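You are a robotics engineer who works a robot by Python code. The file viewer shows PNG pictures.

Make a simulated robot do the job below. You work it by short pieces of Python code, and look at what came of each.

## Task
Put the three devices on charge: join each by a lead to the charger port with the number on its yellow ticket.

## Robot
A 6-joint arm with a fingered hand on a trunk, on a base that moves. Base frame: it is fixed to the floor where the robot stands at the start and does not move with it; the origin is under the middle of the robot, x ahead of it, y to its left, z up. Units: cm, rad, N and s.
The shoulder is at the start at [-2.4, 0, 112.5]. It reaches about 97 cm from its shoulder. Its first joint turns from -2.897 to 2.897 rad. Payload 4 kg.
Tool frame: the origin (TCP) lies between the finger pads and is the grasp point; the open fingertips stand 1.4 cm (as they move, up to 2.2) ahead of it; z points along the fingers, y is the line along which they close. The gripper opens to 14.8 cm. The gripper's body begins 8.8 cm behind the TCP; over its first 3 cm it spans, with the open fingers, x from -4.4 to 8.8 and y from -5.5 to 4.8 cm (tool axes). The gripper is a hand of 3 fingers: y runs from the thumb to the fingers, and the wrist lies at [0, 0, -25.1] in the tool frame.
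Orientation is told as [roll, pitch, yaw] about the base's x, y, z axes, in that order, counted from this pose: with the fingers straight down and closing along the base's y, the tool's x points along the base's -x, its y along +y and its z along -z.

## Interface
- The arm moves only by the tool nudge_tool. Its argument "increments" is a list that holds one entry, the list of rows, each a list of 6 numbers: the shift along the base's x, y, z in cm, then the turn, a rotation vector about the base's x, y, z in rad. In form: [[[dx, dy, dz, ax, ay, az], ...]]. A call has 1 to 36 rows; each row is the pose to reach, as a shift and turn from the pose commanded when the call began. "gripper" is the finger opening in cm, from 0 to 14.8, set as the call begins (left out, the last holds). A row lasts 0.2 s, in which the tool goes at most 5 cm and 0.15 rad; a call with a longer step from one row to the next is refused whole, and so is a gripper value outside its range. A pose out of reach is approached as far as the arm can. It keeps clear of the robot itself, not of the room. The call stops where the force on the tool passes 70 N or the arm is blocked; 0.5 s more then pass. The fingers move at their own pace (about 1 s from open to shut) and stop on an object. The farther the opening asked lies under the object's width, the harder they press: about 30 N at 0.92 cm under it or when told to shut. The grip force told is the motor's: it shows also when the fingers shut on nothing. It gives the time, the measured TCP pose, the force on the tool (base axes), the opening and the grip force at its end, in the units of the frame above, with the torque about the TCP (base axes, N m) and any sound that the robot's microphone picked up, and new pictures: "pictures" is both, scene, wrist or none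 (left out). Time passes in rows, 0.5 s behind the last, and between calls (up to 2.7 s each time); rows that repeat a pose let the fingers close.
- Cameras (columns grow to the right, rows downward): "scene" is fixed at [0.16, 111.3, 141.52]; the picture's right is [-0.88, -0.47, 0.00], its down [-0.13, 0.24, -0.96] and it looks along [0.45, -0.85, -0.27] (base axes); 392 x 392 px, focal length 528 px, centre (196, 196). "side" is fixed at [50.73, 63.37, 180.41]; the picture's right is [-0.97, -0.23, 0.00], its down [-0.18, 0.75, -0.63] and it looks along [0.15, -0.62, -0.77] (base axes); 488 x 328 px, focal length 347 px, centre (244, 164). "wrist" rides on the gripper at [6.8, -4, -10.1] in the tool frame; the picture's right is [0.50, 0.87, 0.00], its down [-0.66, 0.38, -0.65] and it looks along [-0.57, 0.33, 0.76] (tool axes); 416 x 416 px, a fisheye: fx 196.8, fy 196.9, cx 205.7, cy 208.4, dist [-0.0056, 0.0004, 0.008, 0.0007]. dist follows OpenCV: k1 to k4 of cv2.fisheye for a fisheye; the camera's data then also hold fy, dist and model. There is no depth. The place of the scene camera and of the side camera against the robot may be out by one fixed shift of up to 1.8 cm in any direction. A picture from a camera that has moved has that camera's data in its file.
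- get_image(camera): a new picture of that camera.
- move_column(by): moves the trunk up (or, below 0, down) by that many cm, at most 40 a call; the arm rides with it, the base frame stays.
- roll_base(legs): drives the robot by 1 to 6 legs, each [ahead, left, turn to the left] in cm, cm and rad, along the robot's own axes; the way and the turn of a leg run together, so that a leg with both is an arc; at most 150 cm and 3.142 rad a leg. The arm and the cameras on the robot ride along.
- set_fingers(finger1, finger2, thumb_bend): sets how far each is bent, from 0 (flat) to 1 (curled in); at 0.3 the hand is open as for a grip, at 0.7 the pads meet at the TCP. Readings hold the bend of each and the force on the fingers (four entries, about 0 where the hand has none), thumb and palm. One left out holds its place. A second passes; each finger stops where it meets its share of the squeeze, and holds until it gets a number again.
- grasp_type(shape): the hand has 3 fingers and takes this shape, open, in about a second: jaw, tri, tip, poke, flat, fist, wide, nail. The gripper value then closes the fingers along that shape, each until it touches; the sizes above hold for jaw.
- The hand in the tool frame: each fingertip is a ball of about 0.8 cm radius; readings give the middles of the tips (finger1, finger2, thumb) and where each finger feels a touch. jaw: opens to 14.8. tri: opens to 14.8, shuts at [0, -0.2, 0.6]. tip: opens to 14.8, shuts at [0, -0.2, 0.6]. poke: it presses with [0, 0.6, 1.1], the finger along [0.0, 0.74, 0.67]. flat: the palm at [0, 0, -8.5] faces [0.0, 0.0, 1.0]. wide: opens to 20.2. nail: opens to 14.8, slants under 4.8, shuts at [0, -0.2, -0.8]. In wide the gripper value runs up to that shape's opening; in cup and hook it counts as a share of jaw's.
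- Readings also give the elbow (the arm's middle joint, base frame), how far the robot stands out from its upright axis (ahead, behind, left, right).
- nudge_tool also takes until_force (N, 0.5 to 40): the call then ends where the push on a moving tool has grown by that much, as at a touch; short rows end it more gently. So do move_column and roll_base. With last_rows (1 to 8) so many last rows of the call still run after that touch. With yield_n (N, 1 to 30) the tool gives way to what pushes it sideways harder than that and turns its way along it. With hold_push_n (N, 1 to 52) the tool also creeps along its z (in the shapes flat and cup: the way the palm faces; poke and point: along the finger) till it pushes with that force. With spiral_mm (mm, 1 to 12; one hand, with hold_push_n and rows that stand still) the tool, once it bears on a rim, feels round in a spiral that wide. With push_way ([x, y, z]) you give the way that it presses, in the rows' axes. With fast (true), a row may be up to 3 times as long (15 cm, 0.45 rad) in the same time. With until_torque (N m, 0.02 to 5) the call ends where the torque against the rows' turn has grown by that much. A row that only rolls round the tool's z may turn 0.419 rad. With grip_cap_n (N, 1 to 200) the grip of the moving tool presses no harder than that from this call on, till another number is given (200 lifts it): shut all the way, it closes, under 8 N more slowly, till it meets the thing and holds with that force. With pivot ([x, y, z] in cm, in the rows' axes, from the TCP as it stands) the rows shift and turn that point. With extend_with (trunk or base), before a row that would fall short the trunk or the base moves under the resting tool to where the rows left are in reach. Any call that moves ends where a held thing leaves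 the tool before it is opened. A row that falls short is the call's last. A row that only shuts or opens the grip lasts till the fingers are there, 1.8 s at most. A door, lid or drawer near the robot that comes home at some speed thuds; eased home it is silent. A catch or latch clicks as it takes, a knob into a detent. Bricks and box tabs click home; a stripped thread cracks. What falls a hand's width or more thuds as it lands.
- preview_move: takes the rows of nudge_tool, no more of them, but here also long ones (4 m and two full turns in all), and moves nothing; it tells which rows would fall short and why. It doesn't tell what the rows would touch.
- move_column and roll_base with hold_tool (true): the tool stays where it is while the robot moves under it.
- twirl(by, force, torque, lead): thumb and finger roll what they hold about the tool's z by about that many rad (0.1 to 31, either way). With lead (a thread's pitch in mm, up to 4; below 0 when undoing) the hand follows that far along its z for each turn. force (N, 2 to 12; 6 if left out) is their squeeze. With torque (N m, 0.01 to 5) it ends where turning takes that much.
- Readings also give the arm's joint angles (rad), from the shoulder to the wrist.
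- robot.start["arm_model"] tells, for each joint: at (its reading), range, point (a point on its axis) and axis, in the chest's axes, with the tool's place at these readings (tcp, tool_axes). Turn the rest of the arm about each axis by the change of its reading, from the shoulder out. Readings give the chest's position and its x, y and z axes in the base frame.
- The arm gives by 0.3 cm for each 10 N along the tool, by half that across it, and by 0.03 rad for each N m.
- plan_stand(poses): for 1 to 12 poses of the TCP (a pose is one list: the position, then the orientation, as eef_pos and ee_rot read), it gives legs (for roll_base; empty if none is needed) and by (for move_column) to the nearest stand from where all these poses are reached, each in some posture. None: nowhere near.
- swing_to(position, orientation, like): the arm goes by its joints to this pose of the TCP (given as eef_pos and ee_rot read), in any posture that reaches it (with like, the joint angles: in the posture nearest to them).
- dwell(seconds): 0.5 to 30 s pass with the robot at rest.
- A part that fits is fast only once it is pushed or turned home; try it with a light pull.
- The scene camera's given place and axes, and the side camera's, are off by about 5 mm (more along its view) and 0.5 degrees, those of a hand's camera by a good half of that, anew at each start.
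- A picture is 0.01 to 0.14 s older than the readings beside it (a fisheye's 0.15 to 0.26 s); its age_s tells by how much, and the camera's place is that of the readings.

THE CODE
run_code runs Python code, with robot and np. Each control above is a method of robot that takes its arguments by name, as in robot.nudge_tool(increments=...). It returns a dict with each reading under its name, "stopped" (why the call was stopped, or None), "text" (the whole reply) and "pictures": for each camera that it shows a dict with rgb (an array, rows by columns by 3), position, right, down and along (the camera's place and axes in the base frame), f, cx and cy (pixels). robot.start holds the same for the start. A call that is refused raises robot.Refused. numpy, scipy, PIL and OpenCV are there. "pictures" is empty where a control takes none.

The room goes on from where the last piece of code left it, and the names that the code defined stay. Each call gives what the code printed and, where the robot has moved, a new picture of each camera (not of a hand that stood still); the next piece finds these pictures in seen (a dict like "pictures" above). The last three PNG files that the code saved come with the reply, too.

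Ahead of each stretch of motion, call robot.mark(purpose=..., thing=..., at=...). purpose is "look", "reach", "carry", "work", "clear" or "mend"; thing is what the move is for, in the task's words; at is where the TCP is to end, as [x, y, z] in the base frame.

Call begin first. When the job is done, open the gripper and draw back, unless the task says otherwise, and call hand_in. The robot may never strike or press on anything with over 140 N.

Request:
begin()

```text
The code runs in /workdir/runs/start0.
t: 0.0
eef_pos: [28.85, -27.07, 132.08]
ee_rot: [0.0, 0.0, 0.0]
contact_force: [0.4, -0.2, -0.1]
wrist_torque: [0.01, 0.0, 0.0]
gripper_width: 14.75
gripper_force: 0.1
shape: jaw
bend: [0.3, 0.3, 0.3]
finger forces: [0.1, 0.2, 0.1, 0.1, 0.0, 0.1]
fingertips: [[7.14, 4.13, 0.65], [-7.08, 4.08, 0.55], [-0.03, -8.22, 0.59]]
joint angles: [0.822, 0.002, 0.0, 1.358, 0.098, 1.689, -2.377]
elbow: [5.01, -2.99, 149.37]
trunk travel left (down, up): [-27.5, 4.2]
robot x, y, heading: [-0.45, -0.34, 0.002]
stands out: [37.1, 27.8, 34.8, 36.1]
chest position: [-5.3, 0.03, 112.96]
chest axes: [[0.9912, 0.0, -0.1322], [0.0, 1.0, 0.0], [0.1322, 0.0, 0.9912]]
at 0 s; pictures: scene, wrist, side
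```

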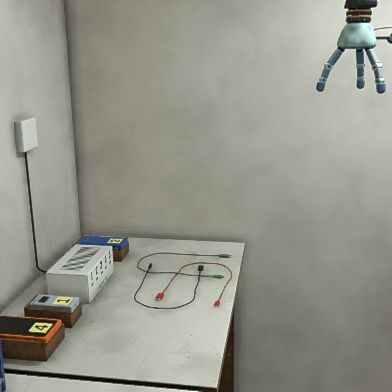

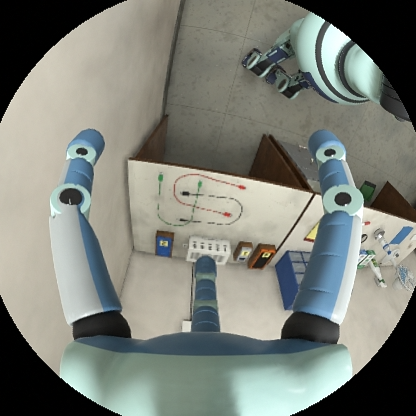

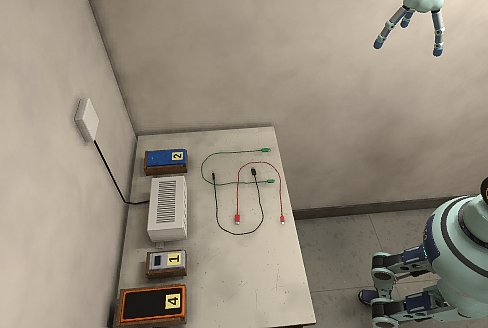

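```python
from PIL import Image
import json
print(robot.start.keys())
for k,v in robot.start['pictures'].items():
    print(k,{a:b for a,b in v.items() if a!='rgb'}, v['rgb'].shape)
print(robot.start['arm_model'])
P=robot.start['pictures']
def crop(img,box,s,name):
    im=Image.fromarray(img).crop(box)
    im=im.resize((int(im.width*s),int(im.height*s)),Image.BICUBIC); im.save(name)
crop(P['scene']['rgb'],(0,210,260,392),4.5,'a.png')
crop(P['side']['rgb'],(100,120,320,328),5,'b.png')
crop(P['wrist']['rgb'],(120,140,320,300),5.5,'c.png')
```

```text
dict_keys(['stopped', 'text', 't', 'eef_pos', 'ee_rot', 'contact_force', 'wrist_torque', 'gripper_width', 'gripper_force', 'shape', 'bend', 'finger forces', 'fingertips', 'joint angles', 'elbow', 'trunk travel left (down, up)', 'robot x, y, heading', 'stands out', 'chest position', 'chest axes', 'pictures', 'arm_model'])
scene {'position': array([  0.16, 111.3 , 141.52]), 'right': array([-0.8817, -0.4718,  0.    ]), 'down': array([-0.1283,  0.2398, -0.9623]), 'along': array([ 0.454 , -0.8485, -0.2719]), 'f': 528.5, 'cx': 196.0, 'cy': 196.0, 'age_s': 0.04} (392, 392, 3)
wrist {'position': array([ 21.99, -31.08, 142.27]), 'right': array([-5.001e-01,  8.659e-01,  2.000e-04]), 'down': array([0.6555, 0.3784, 0.6536]), 'along': array([ 0.5659,  0.327 , -0.7569]), 'f': 196.8, 'cx': 205.7, 'cy': 208.4, 'fy': 196.9, 'dist': array([-0.0056,  0.0004,  0.008 ,  0.0007]), 'model': 'fisheye', 'age_s': 0.171} (416, 416, 3)
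side {'position': array([ 50.73,  63.37, 180.41]), 'right': array([-0.9725, -0.233 ,  0.    ]), 'down': array([-0.1804,  0.7529, -0.6329]), 'along': array([ 0.1475, -0.6155, -0.7742]), 'f': 347.2, 'cx': 244.0, 'cy': 164.0, 'age_s': 0.046} (328, 488, 3)
{'at': [0.82205, 0.00244, 0.0, 1.35839, 0.09791, 1.6893, -2.37679], 'range': [[-2.86234, 2.86234], [-1.46608, 2.05949], [0.0, 0.0], [0.03491, 2.56563], [-2.86234, 2.86234], [-2.00713, 2.00713], [-3.00197, 3.00197]], 'point': [[3.0, 0.0, -16.75], [3.0, 0.0, 0.0], [3.02, -0.02, 11.23], [5.65, -2.85, 37.43], [12.47, -10.2, 43.45], [28.12, -27.03, 48.35], [29.05, -27.03, 41.42]], 'axis': [[0.0, 0.0, -1.0], [0.7325, 0.6807, 0.0], [0.0, 0.0, 0.0], [0.7325, 0.6807, 0.0], [0.6658, -0.7164, 0.2085], [0.7152, 0.6924, 0.0955], [0.1326, -0.0001, -0.9912]], 'slides': [False, False, False, False, False, False, False], 'tcp': [31.44, -27.04, 23.51], 'tool_axes': [[-0.9912, 0.0, -0.1326], [0.0, 1.0, -0.0001], [0.1326, -0.0001, -0.9912]]}
at 0 s; pictures: a.png, b.png, c.png
```

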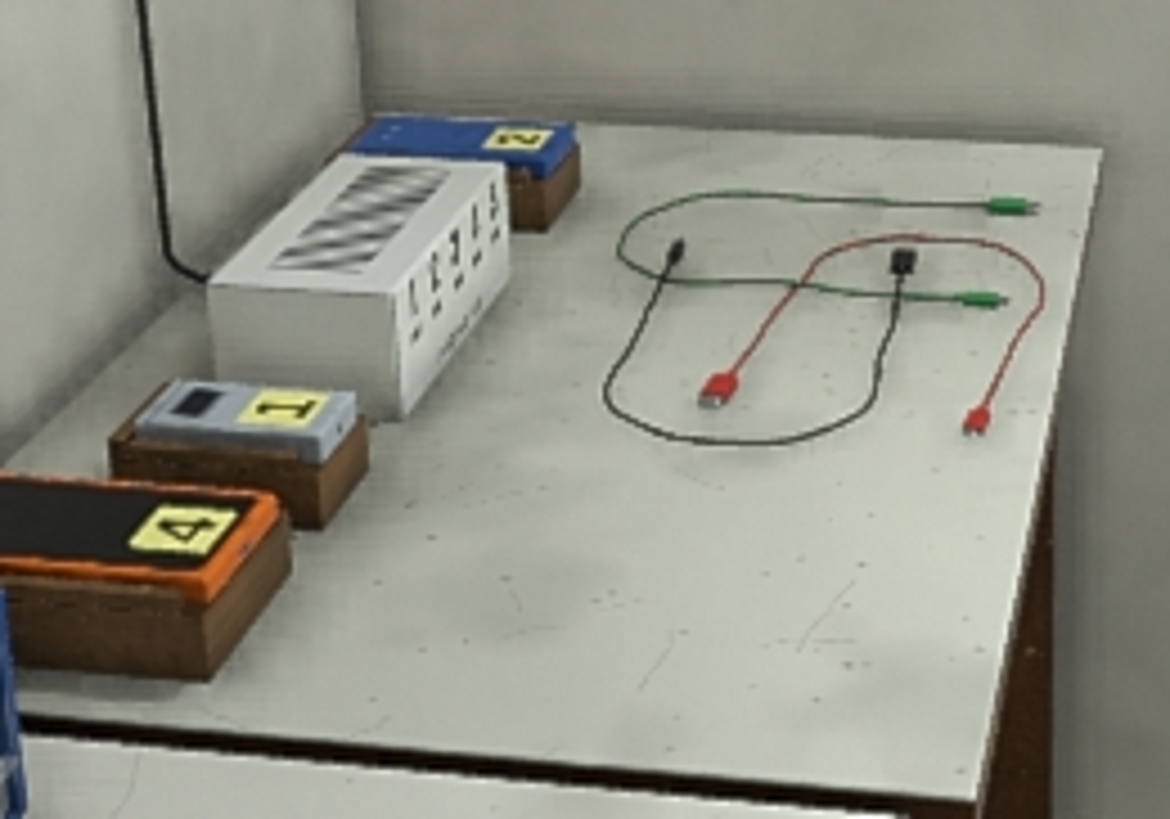

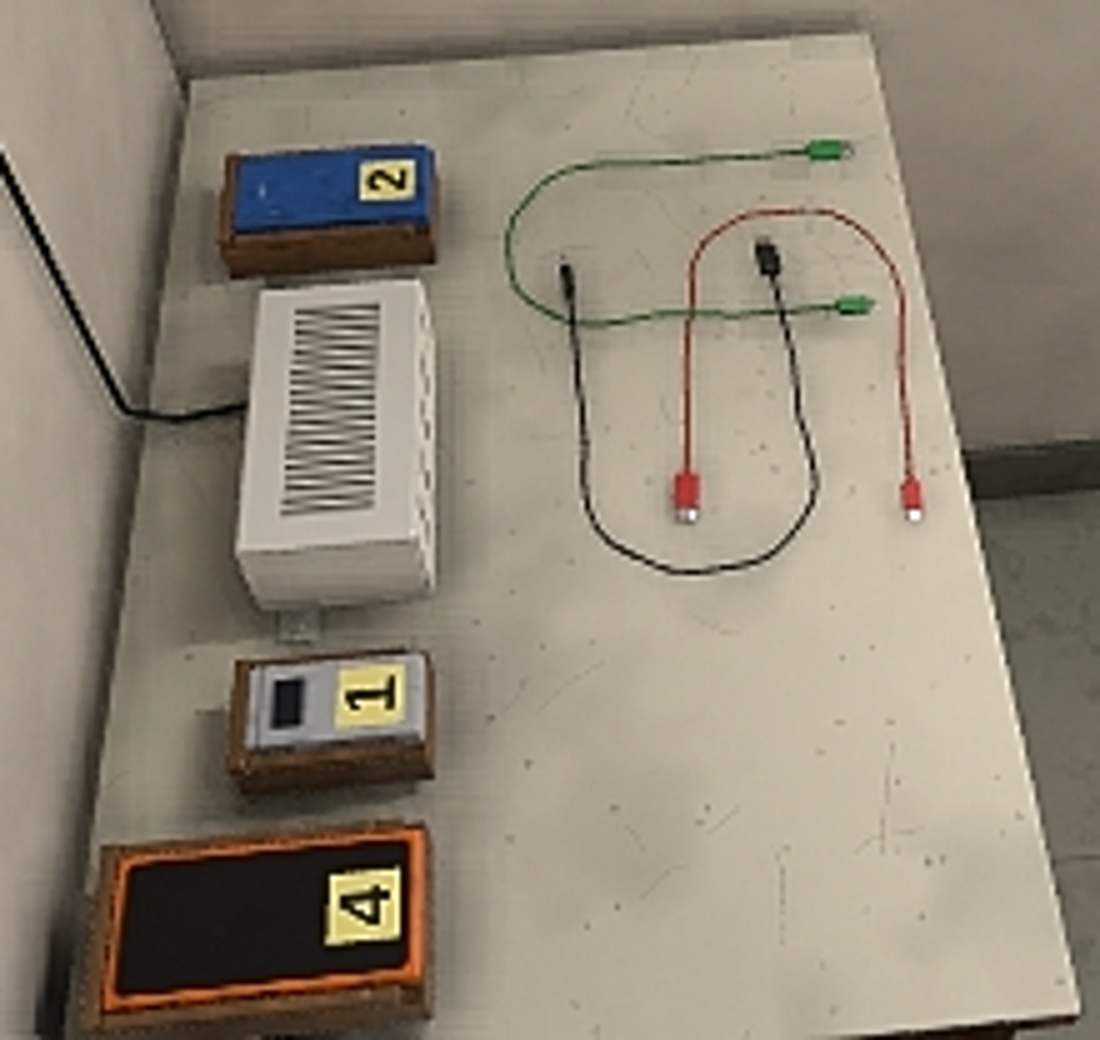

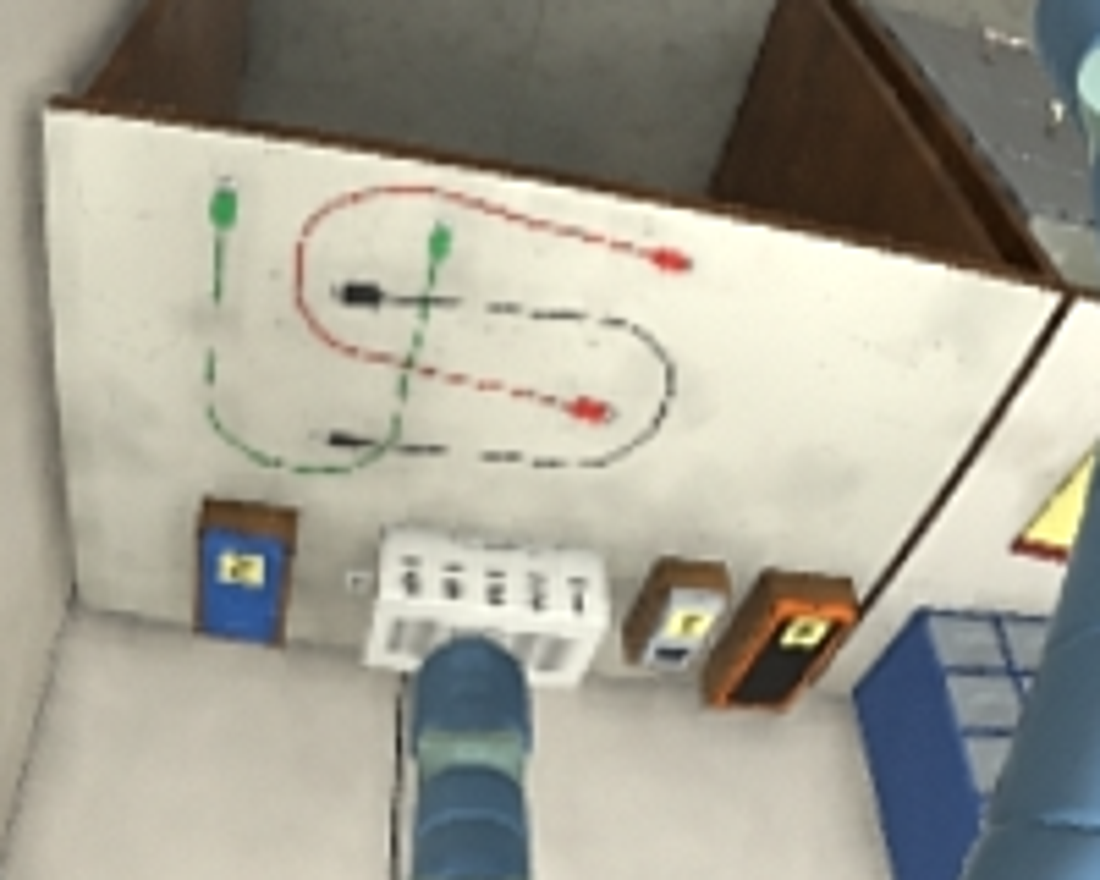

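```python
import cv2
from scipy.spatial.transform import Rotation as Rot
np.set_printoptions(precision=2,suppress=True,linewidth=150)
def ray(c,u,v):
    if c.get('model')=='fisheye':
        x=(u-c['cx'])/c['f']; y=(v-c['cy'])/c['fy']; td=np.hypot(x,y); th=td
        k=c['dist']
        for i in range(20):
            th=td/(1+k[0]*th**2+k[1]*th**4+k[2]*th**6+k[3]*th**8)
        s=np.sin(th)/max(td,1e-9); d=np.array([x*s,y*s,np.cos(th)])
    else:
        d=np.array([(u-c['cx'])/c['f'],(v-c['cy'])/c['f'],1.])
    D=d[0]*np.array(c['right'])+d[1]*np.array(c['down'])+d[2]*np.array(c['along'])
    return np.array(c['position'],float),D/np.linalg.norm(D)
def proj(c,p):
    q=np.atleast_2d(np.array(p,float))-c['position']
    x=q@c['right'];y=q@c['down'];z=q@c['along']
    if c.get('model')=='fisheye':
        r=np.hypot(x,y);th=np.arctan2(r,z);k=c['dist']
        td=th*(1+k[0]*th**2+k[1]*th**4+k[2]*th**6+k[3]*th**8)
        o=np.stack([c['cx']+c['f']*td*x/np.maximum(r,1e-9),c['cy']+c['fy']*td*y/np.maximum(r,1e-9)],-1)
    else: o=np.stack([c['cx']+c['f']*x/z,c['cy']+c['f']*y/z],-1)
    return o[0] if np.ndim(p)==1 else o
def tri(*obs):
    A=np.zeros((3,3));b=np.zeros(3);R=[]
    for c,u,v in obs:
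        o,d=ray(c,u,v);M=np.eye(3)-np.outer(d,d);A+=M;b+=M@o;R.append((o,M))
    p=np.linalg.solve(A,b)
    return p,np.array([np.linalg.norm(M@(p-o)) for o,M in R])
def onplane(c,u,v,ax,val):
    o,d=ray(c,u,v);return o+d*(val-o[ax])/d[ax]
def avg(cam,n=8):
    ims=[];c=None
    for i in range(n):
        r=robot.get_image(camera=cam)
        c=r['pictures'][cam] if 'pictures' in r else r
        ims.append(c['rgb'].astype(float))
    c=dict(c);c['rgb']=np.clip(np.mean(ims,0)+.5,0,255).astype(np.uint8);c['std']=np.std(ims,0).mean()
    return c
S0=avg('scene');D0=avg('side');W0=avg('wrist')
print(S0['std'],D0['std'],W0['std'])
def a2s(x,y):return (x/4.5-.5,210+y/4.5-.5)
def b2d(x,y):return (100+x/5-.5,120+y/5-.5)
def c2w(x,y):return (120+x/5.5-.5,140+y/5.5-.5)
pts={'tablecorner_far_front':((1101,150),(868,35),(47,108)),
'tablecorner_near_front':((975,800),(1080,1012),(1062,293)),
'greenA':((1008,206),(826,150),(223,208)),
'greenS':((981,299),(853,305),(439,243)),
'redA':((720,386),(686,491),(588,409)),
'redS':((977,417),(911,495),(668,259)),
'blackA':((903,262),(768,259),(361,294)),
'blackS':((676,251),(567,279),(346,440)),
'tick2':((519,139),(387,180),(240,569)),
'tick1':((283,407),(370,694),(689,624)),
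'tick4':((184,530),(364,906),(803,633)),
'chTopFrontNear':((396,293),(416,538),(606,612)),
'chTopFrontFar':((505,163),(420,281),(380,595)),
}
for k,(a,b,c) in pts.items():
    print(k,*tri((S0,*a2s(*a)),(D0,*b2d(*b)),(W0,*c2w(*c))), '|', *tri((S0,*a2s(*a)),(W0,*c2w(*c))),'|', *tri((D0,*b2d(*b)),(W0,*c2w(*c))))
```

```text
0.7071663263978507 0.6898195322495432 3.9469673437093644
tablecorner_far_front [ 63.19 -40.65  78.67] [0.53 0.55 0.34] | [ 63.22 -40.88  78.91] [0.33 0.33] | [ 63.32 -40.96  77.81] [0.21 0.21]
tablecorner_near_front [37.88 32.63 78.9 ] [0.04 0.06 0.05] | [37.91 32.58 78.9 ] [0. 0.] | [37.88 32.65 78.84] [0.04 0.04]
greenA [ 64.12 -26.5   79.36] [0.34 0.49 0.27] | [ 64.27 -26.75  79.48] [0.14 0.14] | [ 64.16 -26.61  78.89] [0.31 0.31]
greenS [ 59.26 -12.07  79.37] [0.21 0.41 0.25] | [ 59.4  -12.29  79.45] [0.03 0.03] | [ 59.28 -12.09  79.06] [0.3 0.3]
redA [67.24  5.73 79.28] [0.27 0.38 0.23] | [67.4   5.53 79.34] [0.12 0.12] | [67.25  5.74 78.97] [0.25 0.25]
redS [52.4   2.59 79.43] [0.3  0.33 0.2 ] | [52.44  2.35 79.56] [0.14 0.14] | [52.43  2.63 79.  ] [0.13 0.13]
blackA [ 66.12 -14.81  79.32] [0.31 0.38 0.21] | [ 66.24 -15.01  79.42] [0.15 0.15] | [ 66.15 -14.86  78.93] [0.22 0.22]
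blackS [80.03 -9.43 79.32] [0.31 0.29 0.19] | [80.15 -9.57 79.37] [0.2 0.2] | [80.04 -9.48 79.01] [0.14 0.14]
tick2 [ 94.56 -12.25  83.67] [0.27 0.55 0.35] | [ 94.89 -12.49  83.73] [0.04 0.04] | [ 94.56 -12.3   83.45] [0.43 0.43]
tick1 [81.25 26.2  83.97] [0.18 0.34 0.23] | [81.51 26.15 83.94] [0.01 0.01] | [81.16 26.13 83.95] [0.27 0.27]
tick4 [77.39 37.59 83.64] [0.06 0.44 0.43] | [77.7  37.49 83.61] [0.17 0.17] | [77.34 37.55 83.7 ] [0.43 0.43]
chTopFrontNear [81.38 16.65 86.23] [0.47 0.42 0.31] | [81.55 16.42 86.3 ] [0.31 0.31] | [81.41 16.66 85.76] [0.21 0.21]
chTopFrontFar [87.77 -1.78 86.73] [0.23 0.49 0.33] | [88.05 -1.99 86.8 ] [0.03 0.03] | [87.77 -1.81 86.53] [0.4 0.4]
at 0 s; pictures: none, as the robot has not moved
```

```python
from PIL import ImageDraw
TH=np.radians(19.05)
e1=np.array([np.cos(TH),np.sin(TH),0]);e2=np.array([-np.sin(TH),np.cos(TH),0]);e3=np.array([0,0,1.])
RT=np.stack([e1,e2,e3],1)
def T2B(p):return np.array(p,float)@RT.T
def B2T(p):return np.array(p,float)@RT
for k,(a,b,c) in pts.items():
    print(k,B2T(tri((S0,*a2s(*a)),(D0,*b2d(*b)),(W0,*c2w(*c)))[0]))
def remap(c,Pw):
    uv=proj(c,Pw.reshape(-1,3)).reshape(Pw.shape[0],Pw.shape[1],2).astype(np.float32)
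    return cv2.remap(c['rgb'],uv[...,0],uv[...,1],cv2.INTER_CUBIC)
def topview(c,z,ar,br,s,name=None,grid=5):
    # up = +a (table ahead), left = +b
    A=np.arange(ar[1],ar[0],-1/s);B=np.arange(br[1],br[0],-1/s)
    AA,BB=np.meshgrid(A,B,indexing='ij')
    im=Image.fromarray(remap(c,T2B(np.stack([AA,BB,np.full_like(AA,z)],-1))))
    d=ImageDraw.Draw(im)
    if grid:
        for a in np.arange(np.ceil(ar[0]/grid)*grid,ar[1],grid):
            y=(ar[1]-a)*s;d.line([(0,y),(12,y)],fill=(255,0,255));d.text((14,y-5),'%g'%a,fill=(255,0,255))
            for b in np.arange(np.ceil(br[0]/grid)*grid,br[1],grid):
                x=(br[1]-b)*s;d.line([(x-2,y),(x+2,y)],fill=(255,0,255));d.line([(x,y-2),(x,y+2)],fill=(255,0,255))
        for b in np.arange(np.ceil(br[0]/grid)*grid,br[1],grid):
            x=(br[1]-b)*s;d.line([(x,0),(x,12)],fill=(255,0,255));d.text((x-8,14),'%g'%b,fill=(255,0,255))
    if name: im.save(name)
    return im
topview(D0,79.1,(44,102),(-62,20),14,'a.png')
topview(W0,79.1,(44,102),(-62,20),14,'b.png')
crop(S0['rgb'],(20,225,245,335),6,'c.png')
```

```text
tablecorner_far_front [ 46.46 -59.05  78.67]
tablecorner_near_front [46.46 18.48 78.9 ]
greenA [ 51.96 -45.98  79.36]
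greenS [ 52.07 -30.75  79.37]
redA [ 65.43 -16.53  79.28]
redS [ 50.38 -14.66  79.43]
blackA [ 57.67 -35.58  79.32]
blackS [ 72.57 -35.04  79.32]
tick2 [ 85.38 -42.44  83.67]
tick1 [85.35 -1.75 83.97]
tick4 [85.42 10.28 83.64]
chTopFrontNear [ 82.36 -10.82  86.23]
chTopFrontFar [ 82.38 -30.33  86.73]
at 0 s; pictures: a.png, b.png, c.png
```

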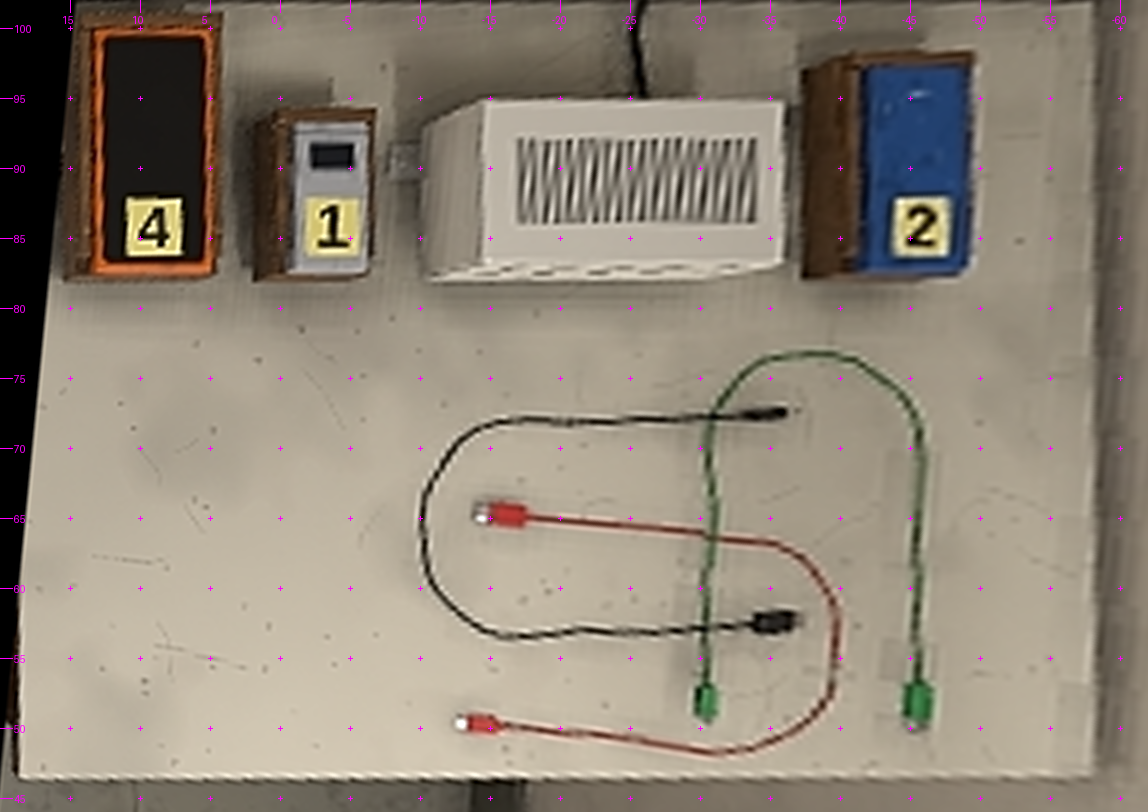

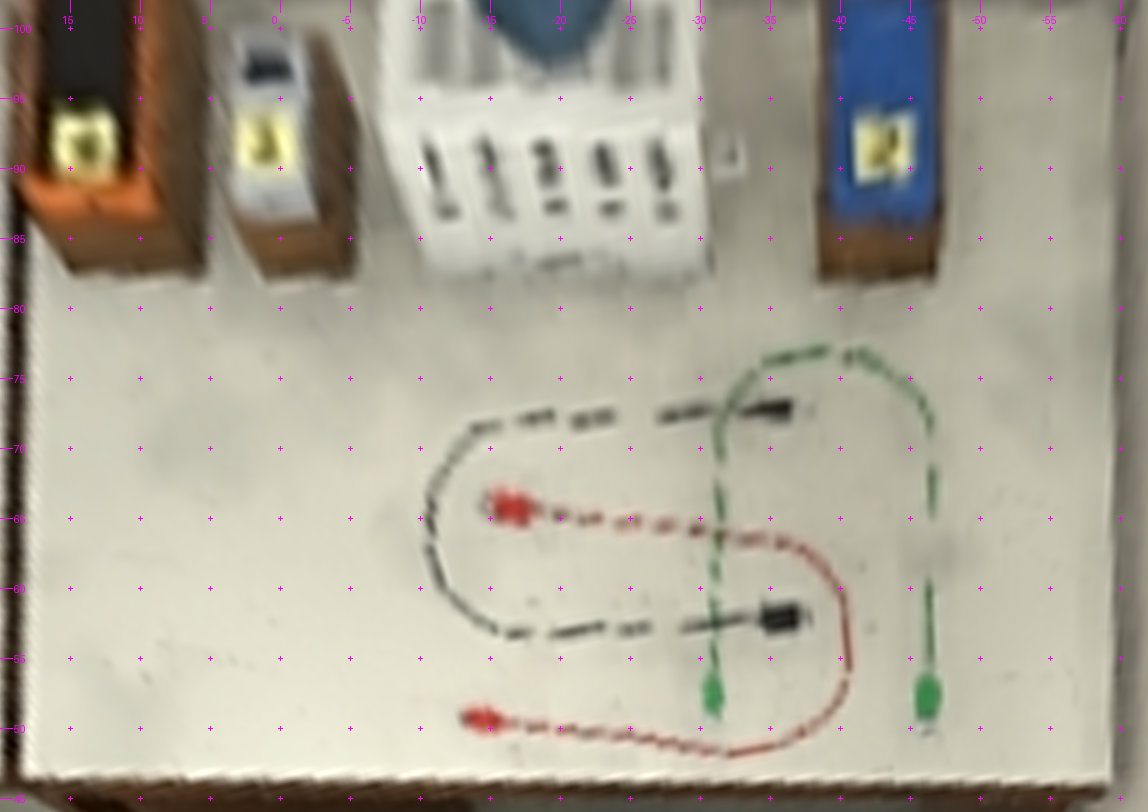

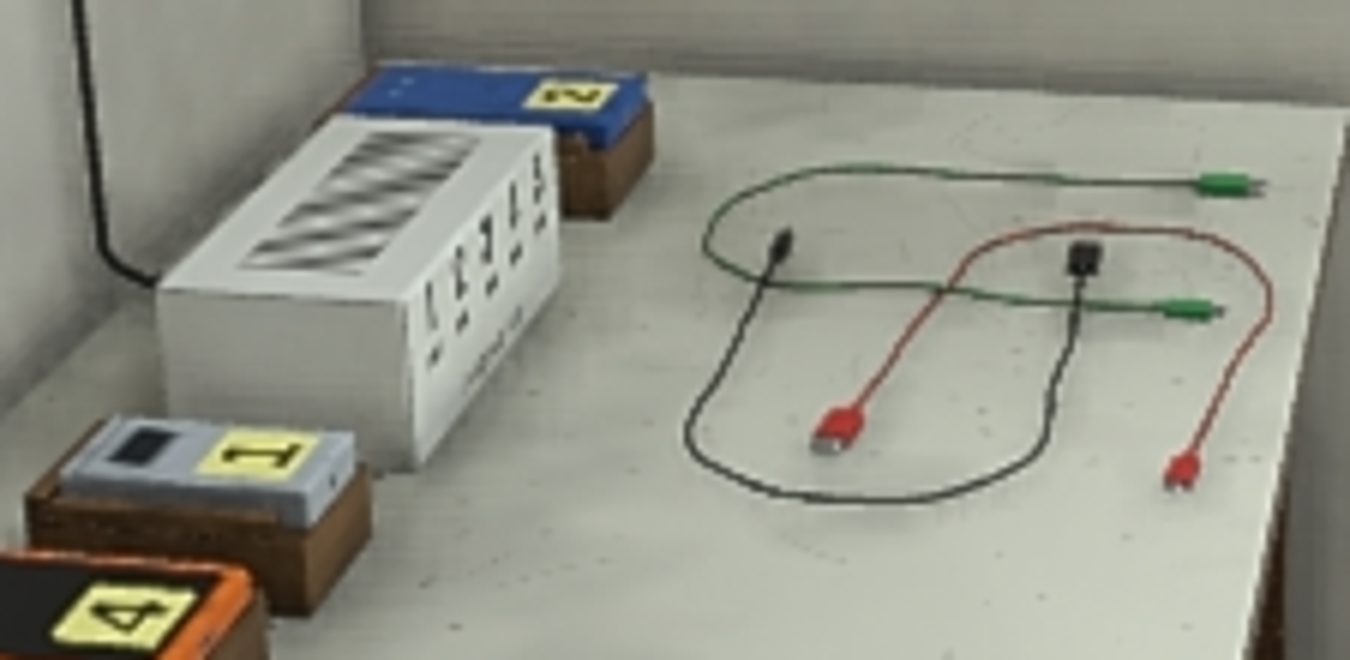

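```python
R0=np.diag([-1.,1,-1])
def Rz(a):return Rot.from_euler('z',a).as_matrix()
def Ry(a):return Rot.from_euler('y',a).as_matrix()
def Rx(a):return Rot.from_euler('x',a).as_matrix()
def e2R(e):return Rot.from_euler('xyz',e).as_matrix()@R0
def R2e(R):return Rot.from_matrix(R@R0.T).as_euler('xyz')
def RG(h,t,roll=0): # h: nose heading in table frame (deg), t: lean back (deg)
    return Rz(TH+np.radians(h))@Rx(np.radians(roll))@Ry(-np.radians(t))@Rz(np.radians(-30))@R0
poses=[]
for (a,b,z,h) in [(80,10,83,0),(80,-42.4,83,0),(80,-13,83,0),(52,-46,80,180),(52,-31,80,180),(50.4,-14.7,80,90),(65.4,-16.5,80,90),(57.7,-35.6,80,-90),(72.5,-35,80,-90)]:
    poses.append(list(map(float,list(T2B([a,b,z]))+list(R2e(RG(h,25))))))
r=robot.plan_stand(poses=poses);print(r['text'] if r else r)
crop(S0['rgb'],(300,0,392,110),8,'a.png')
crop(S0['rgb'],(40,240,125,350),9,'b.png')
crop(D0['rgb'],(330,0,488,328),3.3,'c.png')
```

```text
legs: [[30.0, 0.0, 0.0]]
by: 0.0
at 0 s; pictures: scene, wrist, side, a.png, b.png, c.png
```

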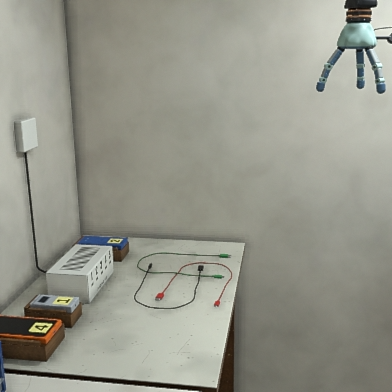

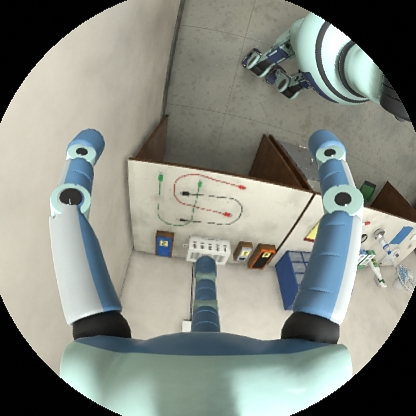

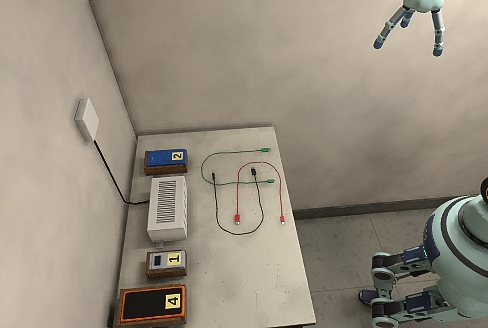

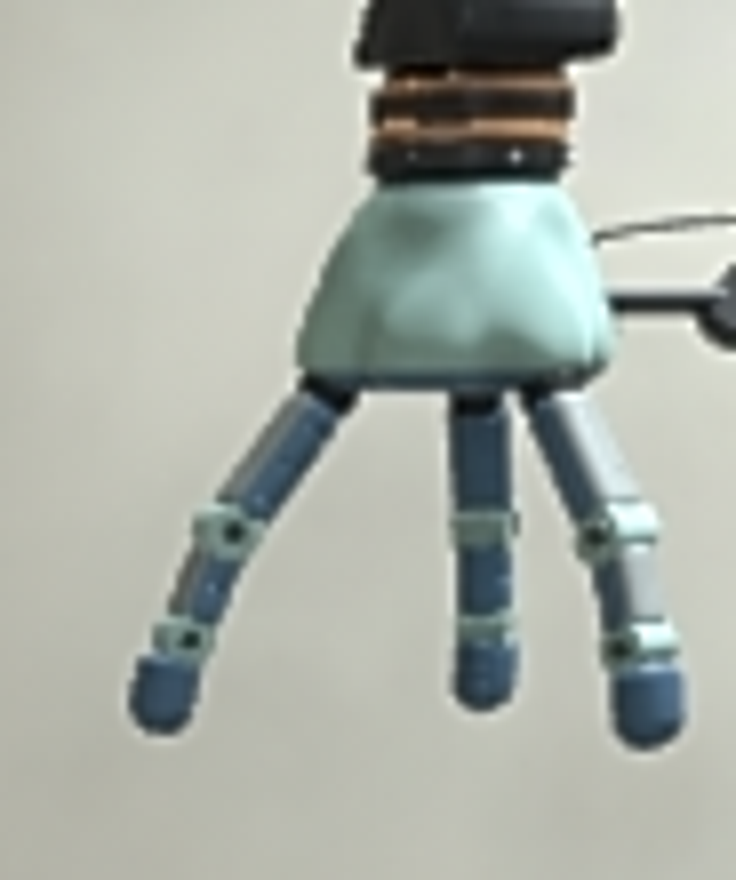

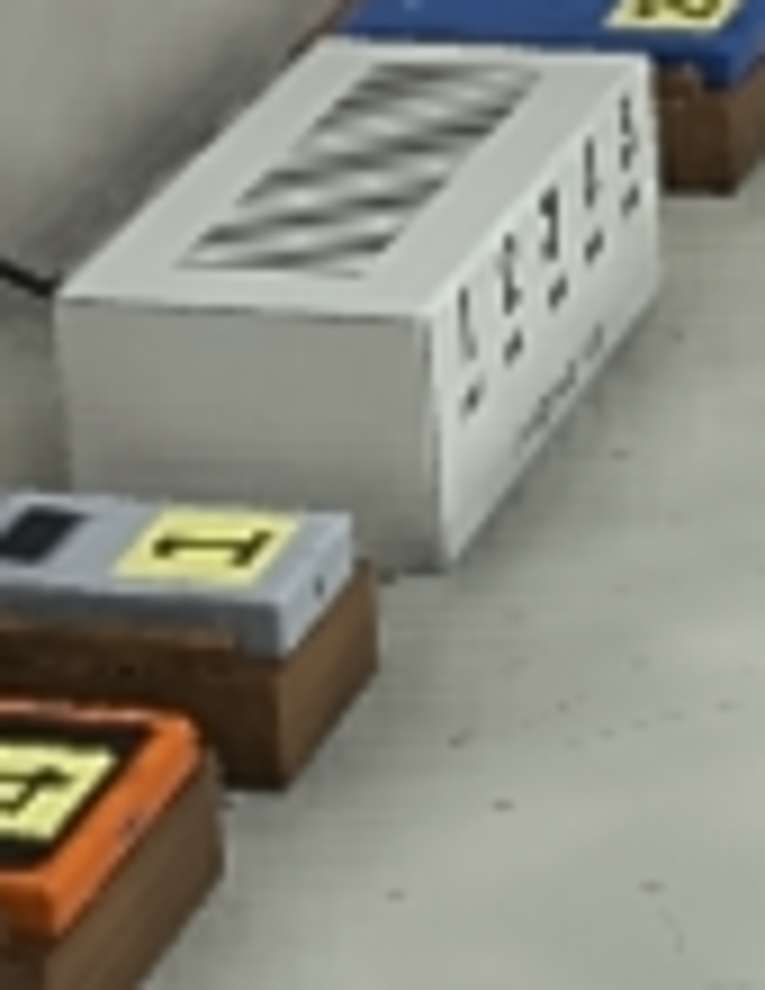

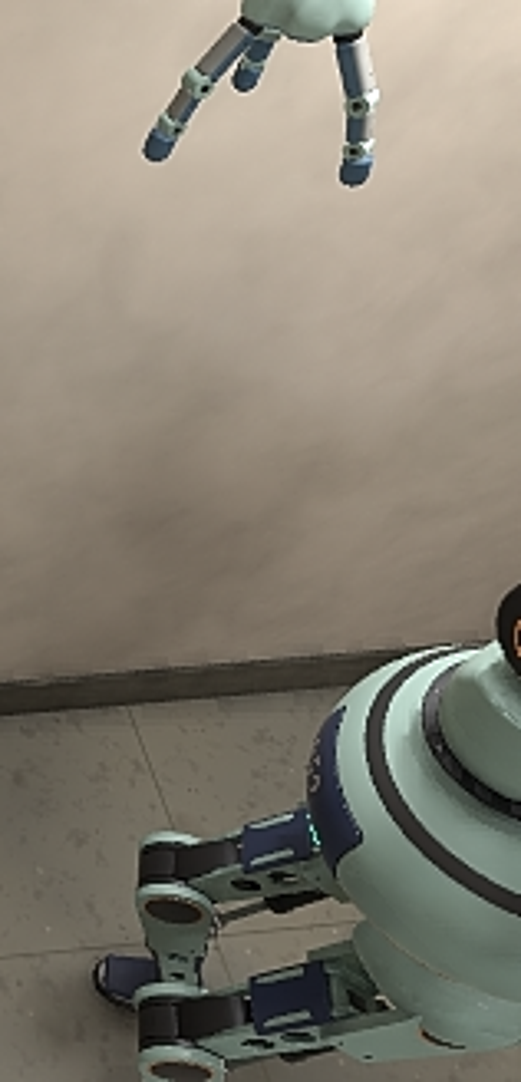

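```python
tgt=T2B([17,-15,0])[:2];cur=np.array([-0.45,-0.34]);th=TH-0.002
d=tgt-cur
V=np.array([[np.sin(th)/th,-(1-np.cos(th))/th],[(1-np.cos(th))/th,np.sin(th)/th]])
leg=np.linalg.solve(V,d);print(tgt,leg)
hand=np.r_[tgt,0]+Rz(TH)@np.array([29.3,-26.7,132.1])
robot.mark(purpose='reach',thing='the leads on the table',at=[float(x) for x in hand])
r=robot.roll_base(legs=[[float(leg[0]),float(leg[1]),float(th)]]);print(r['text'])
```

```text
[20.96 -8.63] [ 19.85 -11.75]
t: 2.1
eef_pos: [57.32, -24.36, 131.93]
ee_rot: [0.001, 0.0, 0.327]
contact_force: [-0.6, 0.4, 0.2]
wrist_torque: [0.01, 0.0, 0.01]
gripper_width: 14.75
gripper_force: 0.1
shape: jaw
bend: [0.3, 0.3, 0.3]
finger forces: [0.0, 0.0, 0.1, 0.0, 0.0, 0.1]
fingertips: [[7.14, 4.13, 0.65], [-7.08, 4.08, 0.55], [-0.03, -8.22, 0.59]]
joint angles: [0.822, 0.002, 0.0, 1.358, 0.098, 1.689, -2.377]
elbow: [26.95, -9.0, 149.5]
trunk travel left (down, up): [-27.5, 4.2]
robot x, y, heading: [21.25, -8.07, 0.327]
stands out: [37.2, 27.7, 34.7, 36.2]
chest position: [16.14, -9.76, 113.01]
chest axes: [[0.9387, 0.3181, -0.1328], [-0.3209, 0.9471, 0.0003], [0.1259, 0.0424, 0.9911]]
at 2 s; pictures: scene, wrist, side
```

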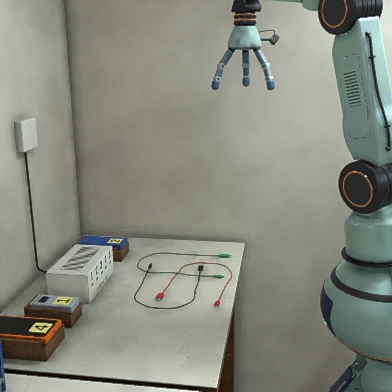

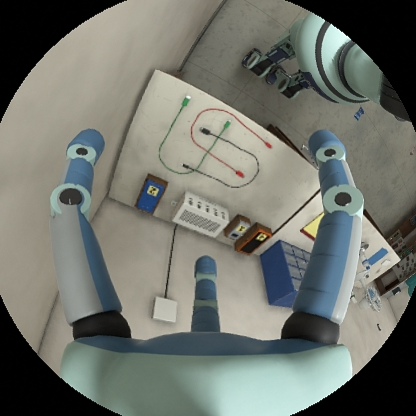

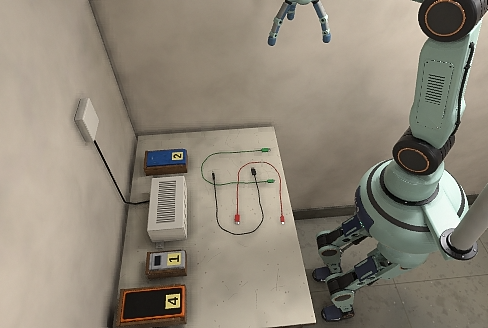

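```python
S1=avg('scene',12);D1=avg('side',12);W1=avg('wrist',12)
LOG={'W0':W0,'W1':W1}
def tiles(ims,name,cols=None):
    cols=cols or len(ims);w=max(i.width for i in ims);h=max(i.height for i in ims)
    rows=(len(ims)+cols-1)//cols
    o=Image.new('RGB',(cols*(w+4),rows*(h+4)),(255,255,255))
    for k,i in enumerate(ims):o.paste(i,((k%cols)*(w+4),(k//cols)*(h+4)))
    o.save(name)
def pcrop(c,pT,r,s,mode=Image.NEAREST,flip=False):
    u,v=np.round(proj(c,T2B(pT))).astype(int)
    im=Image.fromarray(c['rgb']).crop((u-r,v-r,u+r,v+r)).resize((2*r*s,2*r*s),mode)
    return im.rotate(180) if flip else im
cr=[(72.3,-31,79.1),(63.8,-30.8,79.1),(57.1,-30.5,79.1)]
tiles([pcrop(c,p,10,18) for c in (S1,D1) for p in cr],'a.png',3)
topview(W1,79.1,(44,102),(-62,20),14,'b.png')
```

```text
at 2 s; pictures: a.png, b.png
```

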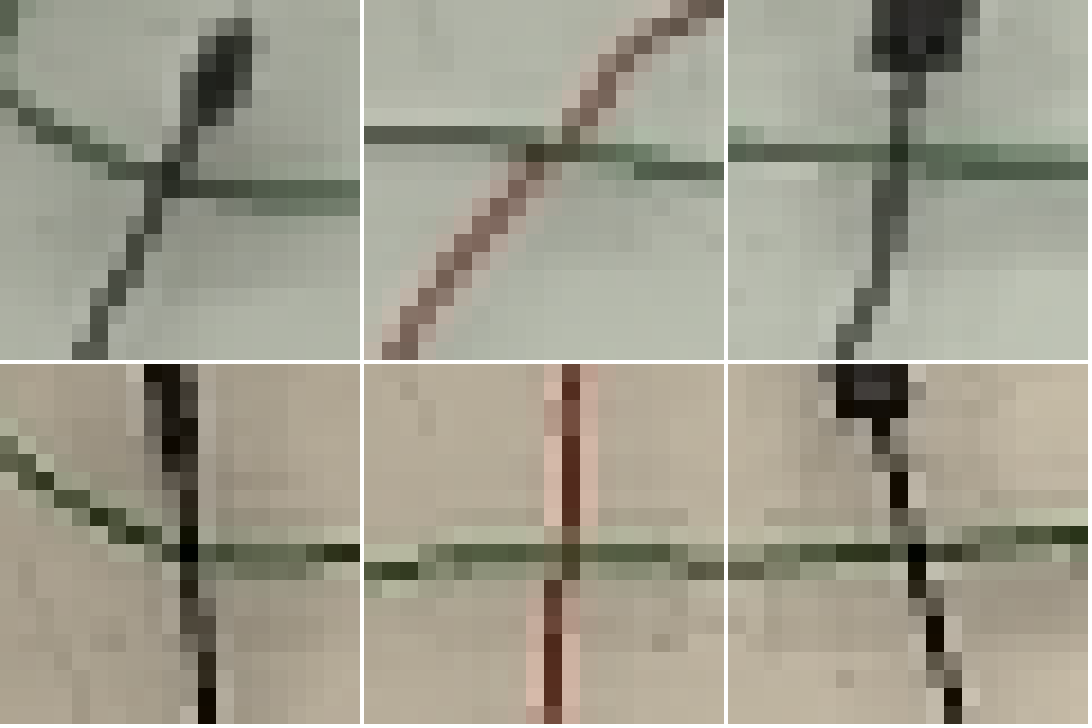

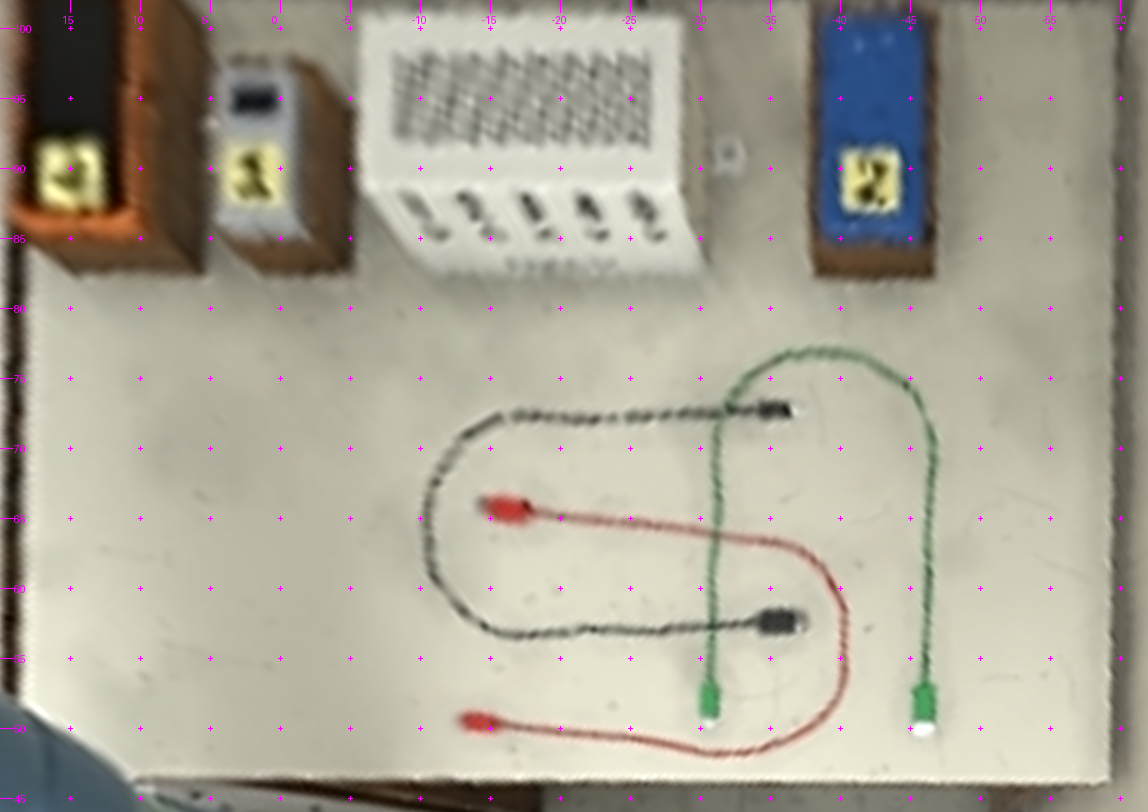

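```python
from scipy.interpolate import CubicSpline, PchipInterpolator
from scipy.spatial.transform import Slerp
ST={'r':r}
def upd(r,show=True):
    ST['r']=r
    if show:
        R=e2R(r['ee_rot']);p=np.array(r['eef_pos'])
        print('t',r['t'],'stop',r['stopped'],'TCP_T',B2T(p),'rot',r['ee_rot'],'F_T',B2T(r['contact_force']),'tq',r['wrist_torque'])
        print('   bend',r['bend'],'ff',r['finger forces'],'tips',r['fingertips'],'gf',r['gripper_force'],'q',r['joint angles'])
        extra=[k for k in r if k not in robot.start]
        if extra:print('   ',{k:r[k] for k in extra})
    return r
def pose():
    r=ST['r'];return np.array(r['eef_pos'],float),e2R(r['ee_rot'])
def mark(purpose,thing,p):robot.mark(purpose=purpose,thing=thing,at=[round(float(x),1) for x in p])
robot.mark(purpose='reach',thing='black lead',at=list(r['eef_pos']))
r=upd(robot.grasp_type(shape='wide'))
r=upd(robot.set_fingers(finger1=0.59,thumb_bend=0.59));print(r['text'])
```

```text
t 3.0 stop None TCP_T [ 46.19 -41.72 131.96] rot [0.001, 0.0, 0.327] F_T [ 0.6 -0.1 -0.4] tq [0.0, -0.04, -0.02]
   bend [0.05, 0.05, 0.0] ff [0.0, 0.0, 0.0, 0.0, 0.1, 0.0] tips [[9.52, 5.54, -1.21], [-9.48, 5.47, -1.17], [0.05, -10.86, -1.23]] gf 0.1 q [0.822, 0.002, 0.0, 1.358, 0.098, 1.689, -2.377]
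t 4.2 stop None TCP_T [ 46.18 -41.72 131.95] rot [0.001, 0.0, 0.327] F_T [ 0.03 -0.54  0.  ] tq [-0.05, -0.02, -0.01]
   bend [0.49, 0.05, 0.3] ff [0.1, 0.0, 0.0, 0.1, 0.0, 0.1] tips [[3.93, 2.26, 1.06], [-9.48, 5.47, -1.17], [-0.01, -5.72, 1.38]] gf 0.1 q [0.822, 0.002, 0.0, 1.358, 0.098, 1.689, -2.377]
    {'mean force': [0.01, 0.32, 0.02]}
t: 4.2
eef_pos: [57.27, -24.36, 131.95]
ee_rot: [0.001, 0.0, 0.327]
contact_force: [0.2, -0.5, 0.0]
mean force: [0.01, 0.32, 0.02]
wrist_torque: [-0.05, -0.02, -0.01]
gripper_width: 7.38
gripper_force: 0.1
shape: fingers
bend: [0.49, 0.05, 0.3]
finger forces: [0.1, 0.0, 0.0, 0.1, 0.0, 0.1]
fingertips: [[3.93, 2.26, 1.06], [-9.48, 5.47, -1.17], [-0.01, -5.72, 1.38]]
joint angles: [0.822, 0.002, 0.0, 1.358, 0.098, 1.689, -2.377]
elbow: [26.95, -9.0, 149.5]
trunk travel left (down, up): [-27.5, 4.2]
robot x, y, heading: [21.29, -8.08, 0.327]
stands out: [39.7, 27.8, 34.8, 33.9]
chest position: [16.1, -9.77, 113.0]
chest axes: [[0.9387, 0.3183, -0.1322], [-0.3211, 0.947, 0.0], [0.1252, 0.0425, 0.9912]]
at 4 s; pictures: scene, wrist, side
```

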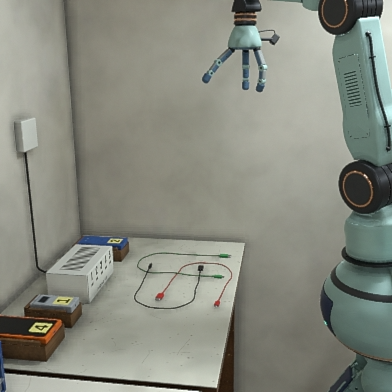

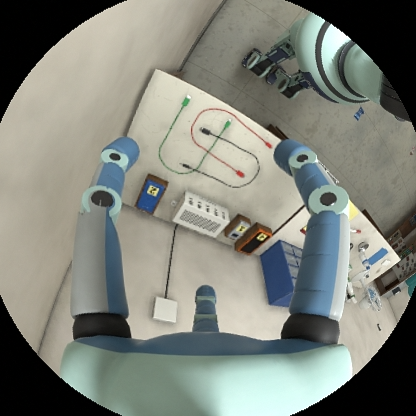

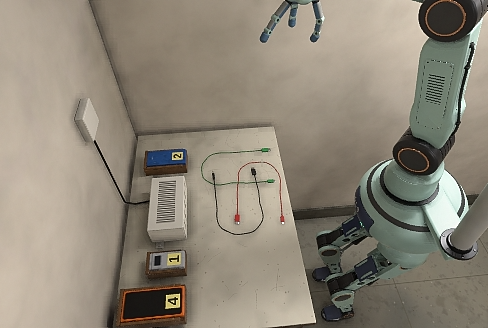

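```python
def rows_for(wps,vp=3.5,vr=0.12,p0=None,R0_=None,minrows=2,ease=True):
    # wps: list of (pos_base,R); smooth path from the present pose
    if p0 is None:p0,R0_=pose()
    Ps=[p0]+[np.array(w[0],float) for w in wps];Rs=[R0_]+[w[1] for w in wps]
    seg=[max(np.linalg.norm(Ps[i+1]-Ps[i])/vp,Rot.from_matrix(Rs[i+1]@Rs[i].T).magnitude()/vr,1e-3) for i in range(len(wps))]
    s=np.r_[0,np.cumsum(seg)]
    fp=PchipInterpolator(s,np.array(Ps)) if len(wps)>1 else (lambda x:Ps[0]+np.outer(x/s[-1],Ps[1]-Ps[0]))
    fr=Slerp(s,Rot.from_matrix(np.array(Rs)))
    n=max(minrows,int(np.ceil(s[-1]+(2 if ease else 0))))
    while True:
        w=np.ones(n)
        if ease and n>=5:w[0]=w[-1]=.3;w[1]=w[-2]=.7
        elif ease and n>=3:w[0]=w[-1]=.55
        x=np.minimum(np.cumsum(w)/w.sum()*s[-1],s[-1])
        pp=fp(x);rr=fr(x)
        dp=np.linalg.norm(np.diff(np.vstack([p0,pp]),axis=0),axis=1).max()
        allr=Rot.concatenate([Rot.from_matrix(R0_),rr]);dr=(allr[1:]*allr[:-1].inv()).magnitude().max()
        if dp<4.9 and dr<0.147:break
        n+=1
    rv=(rr*Rot.from_matrix(R0_).inv()).as_rotvec()
    return np.hstack([pp-p0,rv]).round(5).tolist()
def go(wps,vp=3.5,vr=0.12,preview=False,show=True,minrows=2,**kw):
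    rows=rows_for(wps,vp,vr,minrows=minrows)
    if preview:
        print(len(rows),robot.preview_move(increments=[rows])['text']);return
    return upd(robot.nudge_tool(increments=[rows],**kw),show)
def snap(name,n=6):
    c=avg('wrist',n);c['tcp'],c['R']=pose();c['tips']=np.array(ST['r']['fingertips']);LOG[name]=c;return c
def vview(c,target,fov_cm,size=700,up=(0,0,1)):
    # virtual pinhole view from the camera's place, aimed at target (base frame)
    o=np.array(c['position'],float);a=np.array(target)-o;dist=np.linalg.norm(a);a/=dist
    rt=np.cross(a,up);rt/=np.linalg.norm(rt);dn=np.cross(a,rt)
    g=(np.arange(size)-size/2+.5)/size*fov_cm
    X,Y=np.meshgrid(g,g)
    return Image.fromarray(remap(c,np.array(target)+X[...,None]*rt+Y[...,None]*dn))
wp=[(T2B([59,-36,97]),RG(-35,15))]
go(wp,preview=True)
mark('reach','black lead, USB-A plug',wp[0][0])
r=go(wp)
c=snap('w2')
topview(c,79.1,(44,88),(-55,-5),22,'a.png')
tiles([vview(c,T2B([82.3,-42.4,82.5]),12,550),vview(c,T2B([82.3,-20.5,82.5]),22,550)],'b.png')
```

```text
13 every row is in reach
fingertips at the last pose, as now bent (base frame): [[66.8, -10.5, 95.5], [77.4, -17.6, 101.1], [63.8, -18.9, 95.1]]
t 7.3 stop None TCP_T [ 58.96 -35.94  97.09] rot [0.133, -0.227, -0.816] F_T [ 1.07 -0.26  0.2 ] tq [-0.03, 0.01, -0.02]
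   bend [0.59, 0.05, 0.59] ff [0.1, 0.1, 0.0, 0.0, 0.0, 0.1] tips [[2.47, 1.43, 0.58], [-9.48, 5.47, -1.17], [-0.06, -2.84, 0.62]] gf 0.1 q [0.438, 0.271, 0.0, 2.066, 0.024, 0.428, -0.892]
    {"joints allow a turn about the tool's z of": [3.84, -2.094]}
at 7 s; pictures: scene, wrist, side, a.png, b.png
```

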